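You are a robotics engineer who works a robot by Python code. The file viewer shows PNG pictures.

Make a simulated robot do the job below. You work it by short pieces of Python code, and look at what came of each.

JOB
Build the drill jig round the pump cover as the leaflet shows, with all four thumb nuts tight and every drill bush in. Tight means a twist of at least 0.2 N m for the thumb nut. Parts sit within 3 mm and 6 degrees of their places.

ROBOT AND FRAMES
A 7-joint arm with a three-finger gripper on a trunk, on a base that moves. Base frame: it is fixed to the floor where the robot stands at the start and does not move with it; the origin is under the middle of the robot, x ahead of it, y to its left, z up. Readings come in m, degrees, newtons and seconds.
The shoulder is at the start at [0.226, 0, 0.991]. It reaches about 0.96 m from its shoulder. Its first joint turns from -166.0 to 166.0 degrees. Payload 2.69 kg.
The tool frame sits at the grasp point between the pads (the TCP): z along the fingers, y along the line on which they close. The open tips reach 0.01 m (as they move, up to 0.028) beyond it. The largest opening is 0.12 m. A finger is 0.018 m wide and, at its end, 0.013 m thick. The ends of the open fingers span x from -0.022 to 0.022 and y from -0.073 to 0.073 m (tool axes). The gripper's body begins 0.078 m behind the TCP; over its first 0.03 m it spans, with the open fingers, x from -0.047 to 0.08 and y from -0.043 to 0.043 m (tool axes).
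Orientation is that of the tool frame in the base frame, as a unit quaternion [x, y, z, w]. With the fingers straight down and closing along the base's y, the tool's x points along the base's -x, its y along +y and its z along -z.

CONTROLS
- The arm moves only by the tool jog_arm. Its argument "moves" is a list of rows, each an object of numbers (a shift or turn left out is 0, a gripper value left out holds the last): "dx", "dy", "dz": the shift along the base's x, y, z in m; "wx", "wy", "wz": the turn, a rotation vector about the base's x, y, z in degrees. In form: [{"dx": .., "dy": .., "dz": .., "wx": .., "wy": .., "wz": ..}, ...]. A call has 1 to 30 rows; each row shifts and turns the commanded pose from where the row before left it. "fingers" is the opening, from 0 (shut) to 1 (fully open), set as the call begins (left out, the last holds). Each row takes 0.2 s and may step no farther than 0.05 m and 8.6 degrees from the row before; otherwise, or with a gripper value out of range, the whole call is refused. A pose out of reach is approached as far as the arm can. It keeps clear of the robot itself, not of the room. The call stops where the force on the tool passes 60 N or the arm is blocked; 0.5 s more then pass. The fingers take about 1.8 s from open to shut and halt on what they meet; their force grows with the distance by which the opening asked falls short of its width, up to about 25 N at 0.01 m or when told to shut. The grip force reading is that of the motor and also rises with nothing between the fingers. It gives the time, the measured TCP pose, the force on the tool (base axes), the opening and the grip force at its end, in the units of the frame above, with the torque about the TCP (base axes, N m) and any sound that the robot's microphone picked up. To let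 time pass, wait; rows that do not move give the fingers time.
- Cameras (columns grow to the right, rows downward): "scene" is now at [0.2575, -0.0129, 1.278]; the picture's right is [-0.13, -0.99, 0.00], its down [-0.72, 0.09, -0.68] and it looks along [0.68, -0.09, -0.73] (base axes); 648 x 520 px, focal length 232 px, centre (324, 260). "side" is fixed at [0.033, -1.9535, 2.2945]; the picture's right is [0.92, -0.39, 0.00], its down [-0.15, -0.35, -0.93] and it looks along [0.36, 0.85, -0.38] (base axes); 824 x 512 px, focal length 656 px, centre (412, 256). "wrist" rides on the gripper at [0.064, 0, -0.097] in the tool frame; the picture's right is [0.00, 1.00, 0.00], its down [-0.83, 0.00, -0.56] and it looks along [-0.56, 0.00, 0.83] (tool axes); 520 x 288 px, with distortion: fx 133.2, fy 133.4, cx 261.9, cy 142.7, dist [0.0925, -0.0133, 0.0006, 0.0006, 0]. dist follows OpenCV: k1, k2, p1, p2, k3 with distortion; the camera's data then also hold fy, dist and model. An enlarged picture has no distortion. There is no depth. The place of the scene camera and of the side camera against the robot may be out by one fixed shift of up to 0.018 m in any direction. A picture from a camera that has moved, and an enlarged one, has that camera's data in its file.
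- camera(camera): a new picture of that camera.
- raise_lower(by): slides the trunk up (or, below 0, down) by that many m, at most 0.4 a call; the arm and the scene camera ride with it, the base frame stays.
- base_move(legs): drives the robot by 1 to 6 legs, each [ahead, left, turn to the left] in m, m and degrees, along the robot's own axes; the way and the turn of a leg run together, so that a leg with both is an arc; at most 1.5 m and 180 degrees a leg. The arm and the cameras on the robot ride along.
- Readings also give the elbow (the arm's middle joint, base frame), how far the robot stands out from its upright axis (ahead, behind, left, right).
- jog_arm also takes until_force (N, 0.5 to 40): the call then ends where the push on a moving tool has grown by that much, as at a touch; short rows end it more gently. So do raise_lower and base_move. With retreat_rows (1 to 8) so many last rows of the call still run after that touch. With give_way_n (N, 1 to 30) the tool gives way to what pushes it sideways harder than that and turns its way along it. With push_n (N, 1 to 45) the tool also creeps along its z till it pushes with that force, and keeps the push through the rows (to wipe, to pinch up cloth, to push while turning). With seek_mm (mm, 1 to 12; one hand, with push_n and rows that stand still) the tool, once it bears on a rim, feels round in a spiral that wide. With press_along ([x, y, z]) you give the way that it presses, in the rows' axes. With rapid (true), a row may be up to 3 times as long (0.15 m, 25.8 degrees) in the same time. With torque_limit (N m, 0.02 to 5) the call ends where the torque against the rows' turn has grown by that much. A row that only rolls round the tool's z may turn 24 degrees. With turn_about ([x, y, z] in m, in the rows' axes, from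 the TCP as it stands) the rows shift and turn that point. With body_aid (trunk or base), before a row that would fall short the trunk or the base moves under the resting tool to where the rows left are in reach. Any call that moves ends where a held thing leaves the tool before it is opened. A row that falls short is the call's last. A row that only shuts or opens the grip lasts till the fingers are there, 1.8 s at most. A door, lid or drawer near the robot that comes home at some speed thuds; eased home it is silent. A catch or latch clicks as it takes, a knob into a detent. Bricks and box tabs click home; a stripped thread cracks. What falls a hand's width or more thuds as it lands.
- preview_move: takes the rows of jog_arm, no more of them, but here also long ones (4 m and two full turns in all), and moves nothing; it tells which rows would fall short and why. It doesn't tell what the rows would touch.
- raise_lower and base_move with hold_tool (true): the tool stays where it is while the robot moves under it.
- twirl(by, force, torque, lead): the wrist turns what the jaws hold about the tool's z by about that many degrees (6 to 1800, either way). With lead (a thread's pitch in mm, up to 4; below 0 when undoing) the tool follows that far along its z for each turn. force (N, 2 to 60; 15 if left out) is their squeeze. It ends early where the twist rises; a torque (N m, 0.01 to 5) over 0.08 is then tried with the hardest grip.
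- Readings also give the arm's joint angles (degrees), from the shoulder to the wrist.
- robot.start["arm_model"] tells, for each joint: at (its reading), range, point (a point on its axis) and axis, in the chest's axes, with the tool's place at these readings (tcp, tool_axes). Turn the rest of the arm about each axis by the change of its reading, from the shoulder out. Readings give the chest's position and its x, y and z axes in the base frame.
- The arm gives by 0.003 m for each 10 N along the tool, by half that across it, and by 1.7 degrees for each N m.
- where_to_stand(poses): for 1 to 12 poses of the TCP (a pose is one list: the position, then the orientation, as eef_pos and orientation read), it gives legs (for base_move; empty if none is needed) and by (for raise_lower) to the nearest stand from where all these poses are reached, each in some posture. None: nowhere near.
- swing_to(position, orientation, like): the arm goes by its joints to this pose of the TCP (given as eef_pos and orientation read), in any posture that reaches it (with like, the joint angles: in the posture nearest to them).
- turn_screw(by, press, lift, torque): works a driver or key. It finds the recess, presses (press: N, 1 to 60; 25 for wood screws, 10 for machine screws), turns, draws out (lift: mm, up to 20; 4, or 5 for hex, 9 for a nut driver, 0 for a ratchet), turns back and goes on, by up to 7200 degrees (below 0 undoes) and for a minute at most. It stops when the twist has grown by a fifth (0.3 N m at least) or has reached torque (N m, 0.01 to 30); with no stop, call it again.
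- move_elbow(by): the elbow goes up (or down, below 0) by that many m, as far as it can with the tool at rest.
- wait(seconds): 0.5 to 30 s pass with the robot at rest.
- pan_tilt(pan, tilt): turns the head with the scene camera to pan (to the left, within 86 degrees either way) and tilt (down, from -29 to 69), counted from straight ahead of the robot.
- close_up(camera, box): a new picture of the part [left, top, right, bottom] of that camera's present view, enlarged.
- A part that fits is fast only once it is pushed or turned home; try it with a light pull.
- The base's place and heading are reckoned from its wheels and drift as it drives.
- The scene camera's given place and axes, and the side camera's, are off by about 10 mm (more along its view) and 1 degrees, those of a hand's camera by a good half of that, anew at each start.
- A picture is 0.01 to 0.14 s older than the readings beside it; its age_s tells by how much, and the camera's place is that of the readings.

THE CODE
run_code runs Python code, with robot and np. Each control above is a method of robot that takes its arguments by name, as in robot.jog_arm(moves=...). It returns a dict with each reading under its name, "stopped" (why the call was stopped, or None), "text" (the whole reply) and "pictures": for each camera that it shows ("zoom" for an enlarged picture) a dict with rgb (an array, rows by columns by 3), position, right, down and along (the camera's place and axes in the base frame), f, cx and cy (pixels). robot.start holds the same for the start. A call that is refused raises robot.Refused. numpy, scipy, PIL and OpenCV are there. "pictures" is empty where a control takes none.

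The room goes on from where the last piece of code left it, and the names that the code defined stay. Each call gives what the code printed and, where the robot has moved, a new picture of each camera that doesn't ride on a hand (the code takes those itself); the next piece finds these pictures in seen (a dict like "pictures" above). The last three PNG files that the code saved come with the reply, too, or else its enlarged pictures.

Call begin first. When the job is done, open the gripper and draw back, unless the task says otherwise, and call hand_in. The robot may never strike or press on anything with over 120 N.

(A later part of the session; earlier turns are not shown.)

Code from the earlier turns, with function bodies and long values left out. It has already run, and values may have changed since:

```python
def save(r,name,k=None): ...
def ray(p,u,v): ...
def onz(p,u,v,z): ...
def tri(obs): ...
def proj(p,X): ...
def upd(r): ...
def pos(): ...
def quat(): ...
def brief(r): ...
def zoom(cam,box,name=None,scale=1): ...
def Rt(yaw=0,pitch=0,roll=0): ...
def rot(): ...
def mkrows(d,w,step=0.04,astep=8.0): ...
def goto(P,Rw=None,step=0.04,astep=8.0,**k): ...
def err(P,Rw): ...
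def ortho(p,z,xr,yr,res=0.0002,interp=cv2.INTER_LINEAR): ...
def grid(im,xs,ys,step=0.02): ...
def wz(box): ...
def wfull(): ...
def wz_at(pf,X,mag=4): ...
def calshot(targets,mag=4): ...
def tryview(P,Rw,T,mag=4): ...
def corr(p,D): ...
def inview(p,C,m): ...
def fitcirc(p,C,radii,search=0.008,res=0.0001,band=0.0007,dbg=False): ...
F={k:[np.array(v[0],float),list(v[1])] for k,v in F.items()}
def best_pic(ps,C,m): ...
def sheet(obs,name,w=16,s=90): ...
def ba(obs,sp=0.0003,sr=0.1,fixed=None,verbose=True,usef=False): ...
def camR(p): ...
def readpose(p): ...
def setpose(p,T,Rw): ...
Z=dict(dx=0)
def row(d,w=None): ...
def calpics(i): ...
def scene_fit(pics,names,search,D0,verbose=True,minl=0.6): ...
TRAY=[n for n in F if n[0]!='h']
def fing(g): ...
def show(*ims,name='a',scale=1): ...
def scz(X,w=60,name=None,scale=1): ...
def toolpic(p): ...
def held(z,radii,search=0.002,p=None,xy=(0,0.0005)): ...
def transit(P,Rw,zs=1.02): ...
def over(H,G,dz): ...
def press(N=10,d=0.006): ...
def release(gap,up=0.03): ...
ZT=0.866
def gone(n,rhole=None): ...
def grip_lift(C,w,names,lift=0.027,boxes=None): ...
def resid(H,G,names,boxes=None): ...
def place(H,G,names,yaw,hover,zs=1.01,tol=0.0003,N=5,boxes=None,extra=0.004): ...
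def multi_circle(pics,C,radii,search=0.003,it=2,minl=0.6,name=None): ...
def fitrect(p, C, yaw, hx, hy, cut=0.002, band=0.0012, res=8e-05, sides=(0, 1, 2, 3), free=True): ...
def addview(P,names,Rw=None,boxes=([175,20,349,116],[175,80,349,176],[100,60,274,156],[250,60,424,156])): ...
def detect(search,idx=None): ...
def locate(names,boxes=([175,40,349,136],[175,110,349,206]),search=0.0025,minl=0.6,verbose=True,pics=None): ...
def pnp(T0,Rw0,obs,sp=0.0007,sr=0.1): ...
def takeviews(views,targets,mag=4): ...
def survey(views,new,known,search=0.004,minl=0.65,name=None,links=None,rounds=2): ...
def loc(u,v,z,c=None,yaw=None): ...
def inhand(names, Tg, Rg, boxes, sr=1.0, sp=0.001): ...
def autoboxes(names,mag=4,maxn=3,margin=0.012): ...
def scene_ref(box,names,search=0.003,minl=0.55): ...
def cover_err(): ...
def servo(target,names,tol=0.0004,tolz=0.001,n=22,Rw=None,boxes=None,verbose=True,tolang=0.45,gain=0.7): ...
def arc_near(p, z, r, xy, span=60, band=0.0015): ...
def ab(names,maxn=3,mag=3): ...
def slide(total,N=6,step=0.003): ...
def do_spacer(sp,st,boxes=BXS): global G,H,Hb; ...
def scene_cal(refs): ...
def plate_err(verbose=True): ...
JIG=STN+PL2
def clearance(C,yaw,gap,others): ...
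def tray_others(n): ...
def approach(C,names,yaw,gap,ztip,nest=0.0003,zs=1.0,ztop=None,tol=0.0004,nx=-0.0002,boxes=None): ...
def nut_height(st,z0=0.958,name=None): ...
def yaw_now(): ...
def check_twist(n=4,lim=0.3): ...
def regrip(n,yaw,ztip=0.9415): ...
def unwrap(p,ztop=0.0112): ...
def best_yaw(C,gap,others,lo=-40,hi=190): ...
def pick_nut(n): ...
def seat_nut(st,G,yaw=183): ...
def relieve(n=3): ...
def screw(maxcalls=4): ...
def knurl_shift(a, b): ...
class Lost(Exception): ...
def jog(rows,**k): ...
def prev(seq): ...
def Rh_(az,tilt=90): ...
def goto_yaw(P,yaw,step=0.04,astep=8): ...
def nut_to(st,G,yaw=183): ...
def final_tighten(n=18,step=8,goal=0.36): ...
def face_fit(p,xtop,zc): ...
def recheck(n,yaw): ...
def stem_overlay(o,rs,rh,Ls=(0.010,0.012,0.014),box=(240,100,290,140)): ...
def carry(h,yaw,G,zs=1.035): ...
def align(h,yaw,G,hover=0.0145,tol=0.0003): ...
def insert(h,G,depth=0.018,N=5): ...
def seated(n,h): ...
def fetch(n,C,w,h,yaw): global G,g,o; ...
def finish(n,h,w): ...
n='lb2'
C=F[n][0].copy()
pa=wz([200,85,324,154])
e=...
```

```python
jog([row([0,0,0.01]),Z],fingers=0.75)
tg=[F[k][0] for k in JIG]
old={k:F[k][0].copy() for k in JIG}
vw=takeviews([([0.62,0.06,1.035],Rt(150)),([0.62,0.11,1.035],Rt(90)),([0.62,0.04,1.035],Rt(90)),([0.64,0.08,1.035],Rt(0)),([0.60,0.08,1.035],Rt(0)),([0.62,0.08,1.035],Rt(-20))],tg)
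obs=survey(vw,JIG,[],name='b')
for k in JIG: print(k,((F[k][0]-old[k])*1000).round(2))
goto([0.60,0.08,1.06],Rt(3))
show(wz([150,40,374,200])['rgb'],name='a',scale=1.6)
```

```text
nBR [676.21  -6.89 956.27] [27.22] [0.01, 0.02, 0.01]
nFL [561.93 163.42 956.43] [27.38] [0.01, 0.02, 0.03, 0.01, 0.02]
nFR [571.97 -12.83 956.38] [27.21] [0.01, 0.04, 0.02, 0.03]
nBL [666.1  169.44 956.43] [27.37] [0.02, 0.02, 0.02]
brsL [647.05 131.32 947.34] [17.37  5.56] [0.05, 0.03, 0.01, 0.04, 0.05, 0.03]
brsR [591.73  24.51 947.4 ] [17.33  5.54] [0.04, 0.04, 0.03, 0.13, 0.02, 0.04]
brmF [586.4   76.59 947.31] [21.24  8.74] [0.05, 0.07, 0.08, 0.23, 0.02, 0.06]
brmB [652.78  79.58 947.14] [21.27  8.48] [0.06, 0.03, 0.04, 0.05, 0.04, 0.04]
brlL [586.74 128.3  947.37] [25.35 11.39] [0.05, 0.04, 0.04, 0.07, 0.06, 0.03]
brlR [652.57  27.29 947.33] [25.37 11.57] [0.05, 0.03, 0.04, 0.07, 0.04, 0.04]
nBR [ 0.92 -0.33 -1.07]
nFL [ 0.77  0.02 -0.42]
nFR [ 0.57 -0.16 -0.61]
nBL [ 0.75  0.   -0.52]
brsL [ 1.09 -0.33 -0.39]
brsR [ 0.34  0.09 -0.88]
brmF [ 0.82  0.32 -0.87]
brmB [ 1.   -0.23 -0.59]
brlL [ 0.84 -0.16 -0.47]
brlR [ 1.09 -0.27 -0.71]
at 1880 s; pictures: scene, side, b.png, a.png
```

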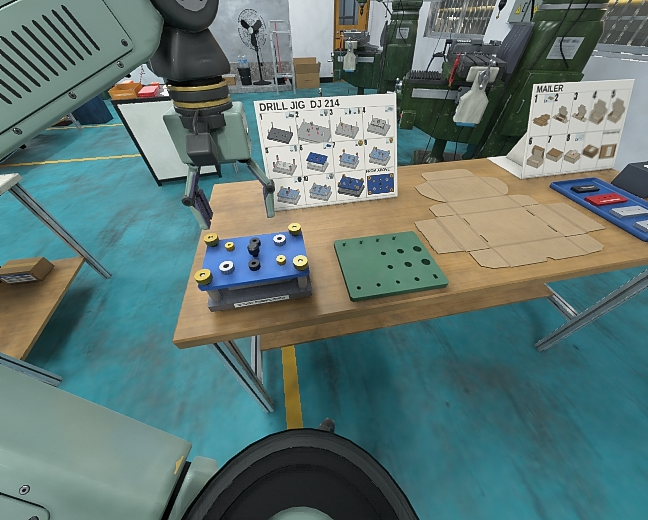

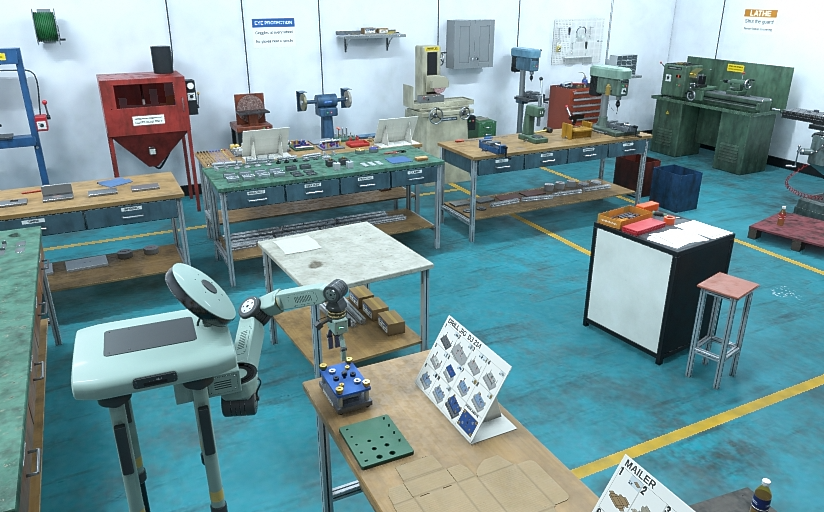

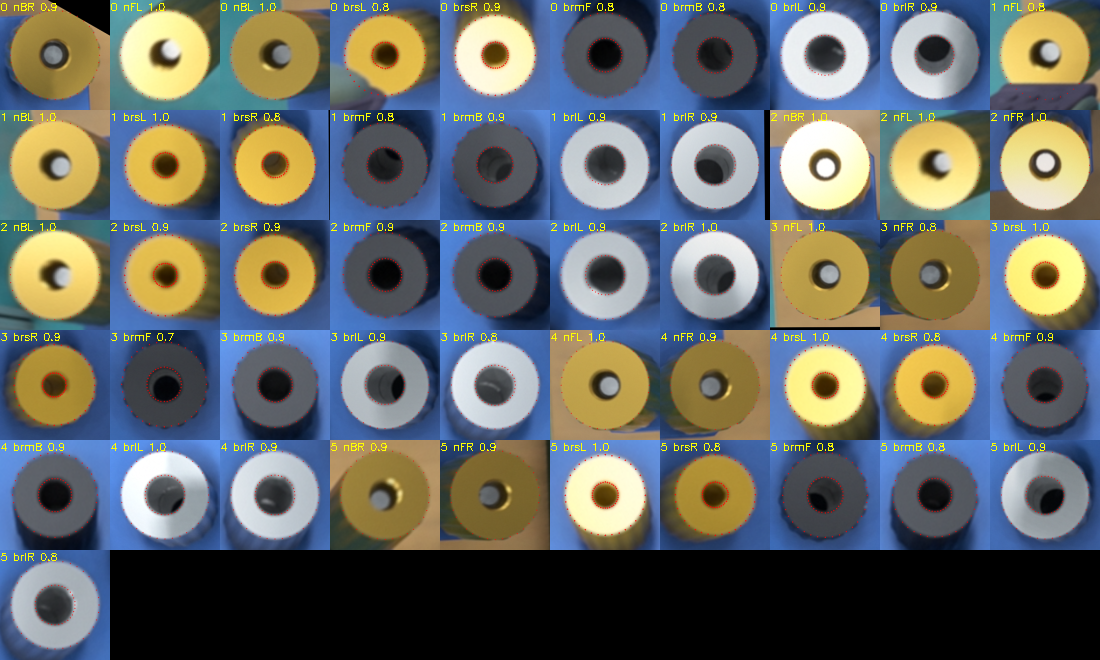

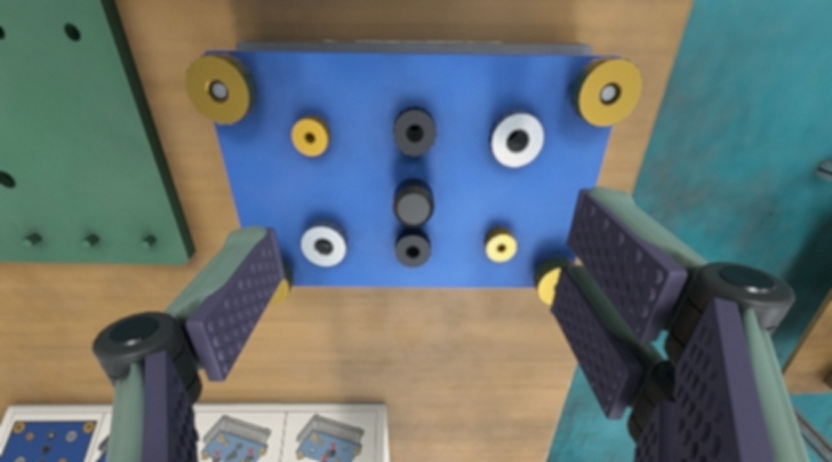

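```python
goto([0.60,0.09,1.12],Rt(30),step=0.02,fingers=1.0)
goto([0.56,0.26,1.15],Rt(70),step=0.02,astep=6)
r=upd(robot.wait(seconds=2)); brief(r); print(r['joint angles'],r['elbow'])
a=zoom('scene',[184,205,330,320]); b=zoom('side',[300,345,400,425])
show(a['rgb'],name='a',scale=1.4); show(b['rgb'],name='b',scale=1.2)
```

```text
!! out of reach, approached as far as the arm can row 1 (row 1: the arm would meet the robot's body; short by 0.015 m and 3.0 degrees)
t 1884.1 pos [0.5973, 0.0955, 1.1187] q [-0.267, 0.964, -0.001, -0.003] F [0.8, 0.2, -0.2] M [0.0, -0.03, -0.04] gap 0.1197 grip 0.1 stopped None
[-73.1, 118.4, 55.9, 97.5, 53.2, 115.3, 107.2] [0.3429, 0.2867, 1.1821]
at 1884 s; pictures: scene, side, a.png, b.png
```

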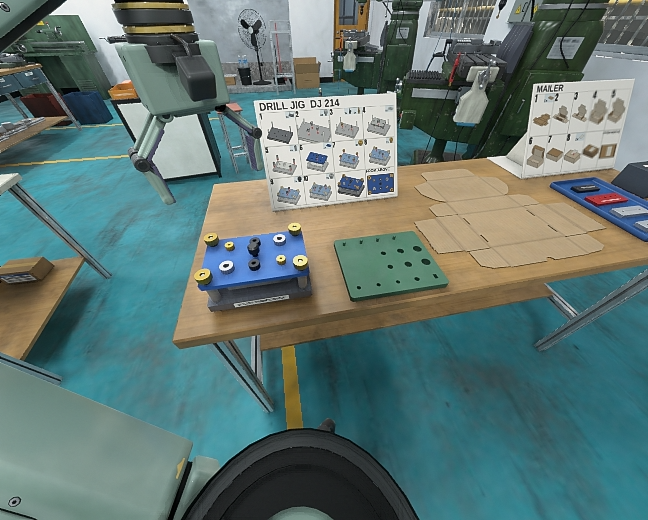

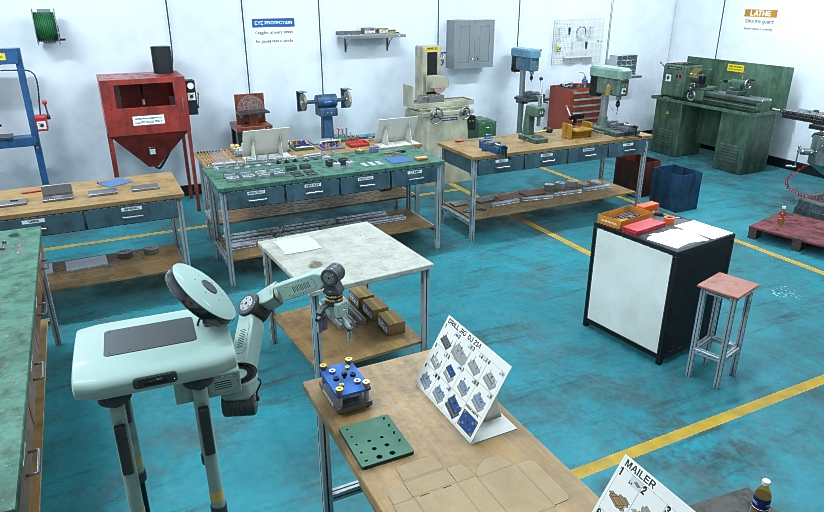

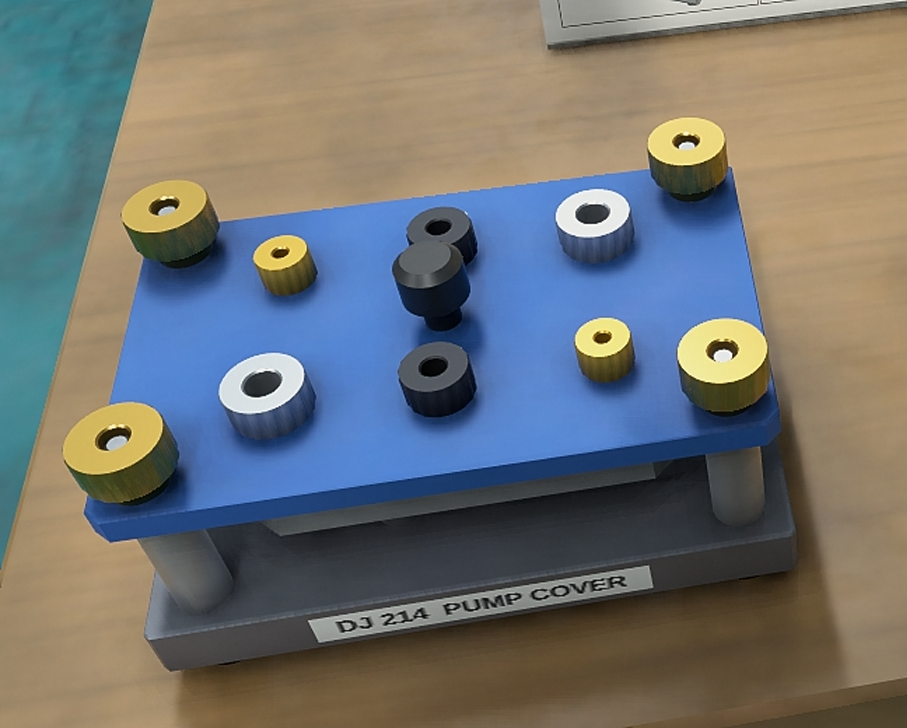

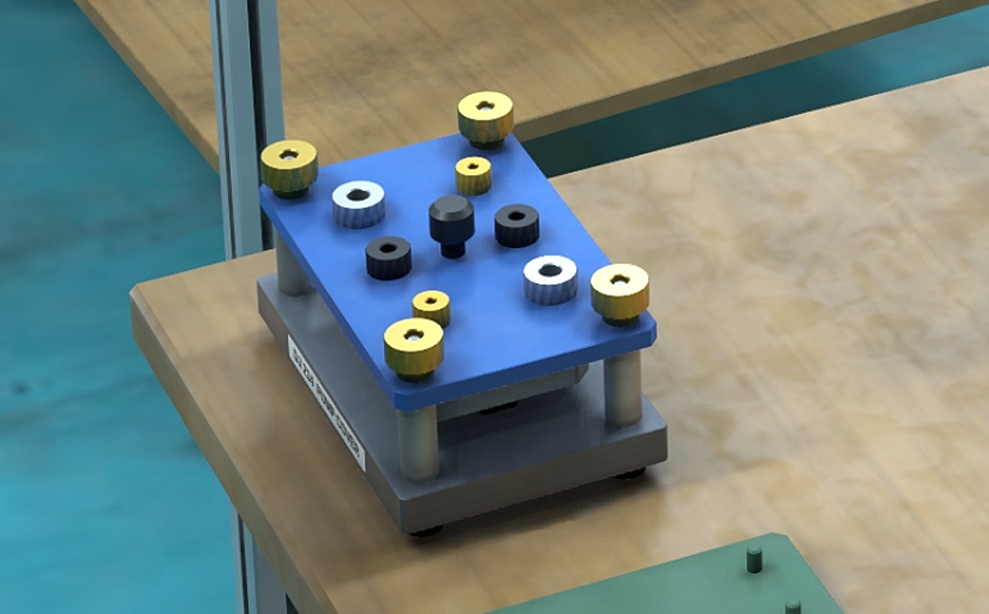

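```python
p=pos(); rows=mkrows(np.array([0.66,0.30,1.12])-p,[0,0,0],0.02)
pv=robot.preview_move(moves=[{a:float(b) for a,b in x.items()} for x in rows]); print(pv['text'][:500])
if 'fall short' not in pv['text'] or 'no row' in pv['text'].lower() or 'none' in pv['text'].lower():
    r=jog(rows); brief(r); print(r['joint angles'],r['elbow'])
```

```text
would fall short: row 1, 2, 3, 4, 5, 6, 7, 8, 9, 10, 11 (row 1: the arm would meet the robot's body; short by 0.02 m and 0.0 degrees; another posture of the arm reaches the last pose; with body_aid the robot looks for a place from which the rows are in reach)
at 1884 s; pictures: scene, side
```

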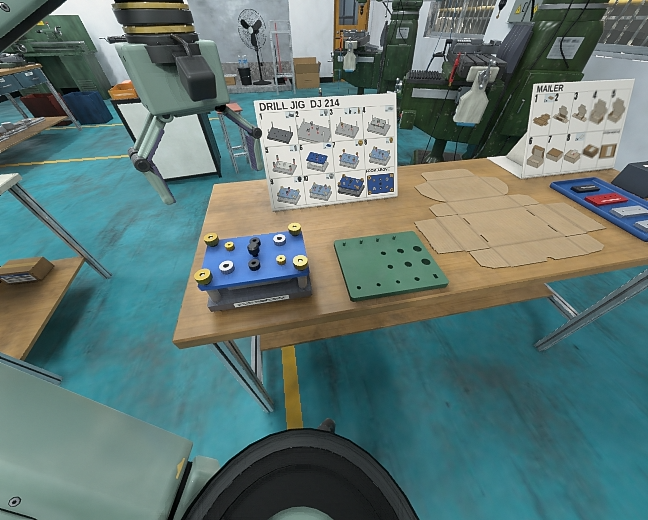

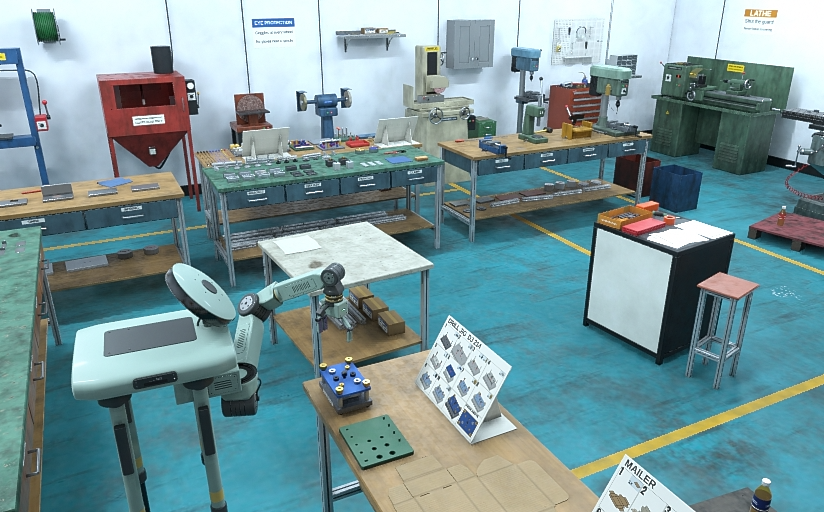

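```python
p=pos(); rows=mkrows(np.array([0.60,-0.16,1.115])-p,[0,0,0],0.02)
pv=robot.preview_move(moves=[{a:float(b) for a,b in x.items()} for x in rows]); print(pv['text'][:400])
if not pv['text'].startswith('would fall short: row'):
    r=jog(rows); brief(r); print(r['joint angles'],r['elbow'],r['trunk travel left (down, up)'])
r=upd(robot.raise_lower(by=0.035)); brief(r)
r=upd(robot.wait(seconds=2)); brief(r)
b=zoom('side',[300,345,400,425]); show(b['rgb'],name='b',scale=1.0)
```

```text
every row is in reach
t 1887.2 pos [0.5994, -0.1604, 1.1166] q [-0.266, 0.964, 0.0, -0.003] F [-0.2, -0.8, -0.8] M [-0.02, -0.02, -0.03] gap 0.1197 grip 0.0 stopped None
[-36.8, 124.3, 62.9, 93.8, 51.0, 109.7, 76.3] [0.4724, 0.1494, 1.2102] [-0.571, 0.042]
t 1888.2 pos [0.6005, -0.1607, 1.1519] q [-0.266, 0.964, -0.001, -0.003] F [0.0, 0.6, 0.2] M [0.01, 0.04, 0.0] gap 0.1197 grip 0.0 stopped None
t 1890.2 pos [0.6003, -0.1608, 1.1522] q [-0.266, 0.964, -0.001, -0.003] F [0.5, 0.6, -0.1] M [0.01, -0.01, 0.02] gap 0.1197 grip 0.0 stopped None
at 1890 s; pictures: scene, side, b.png
```

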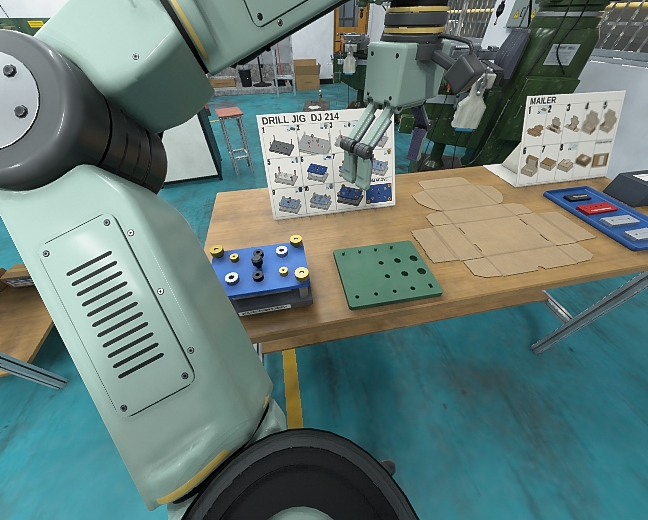

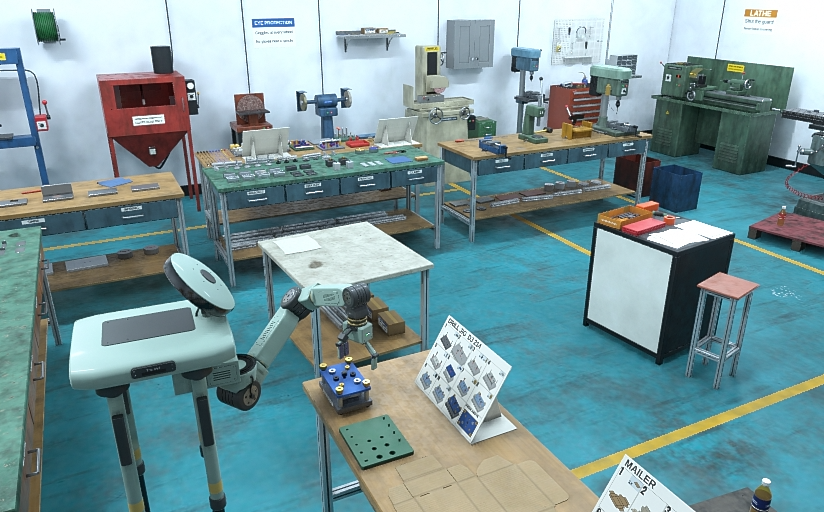

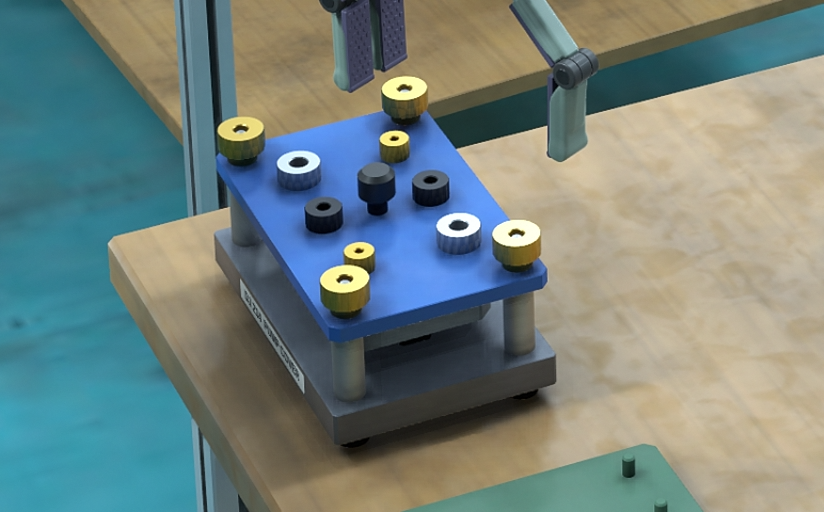

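Request:
hand_in()

```text
Handed in.
```

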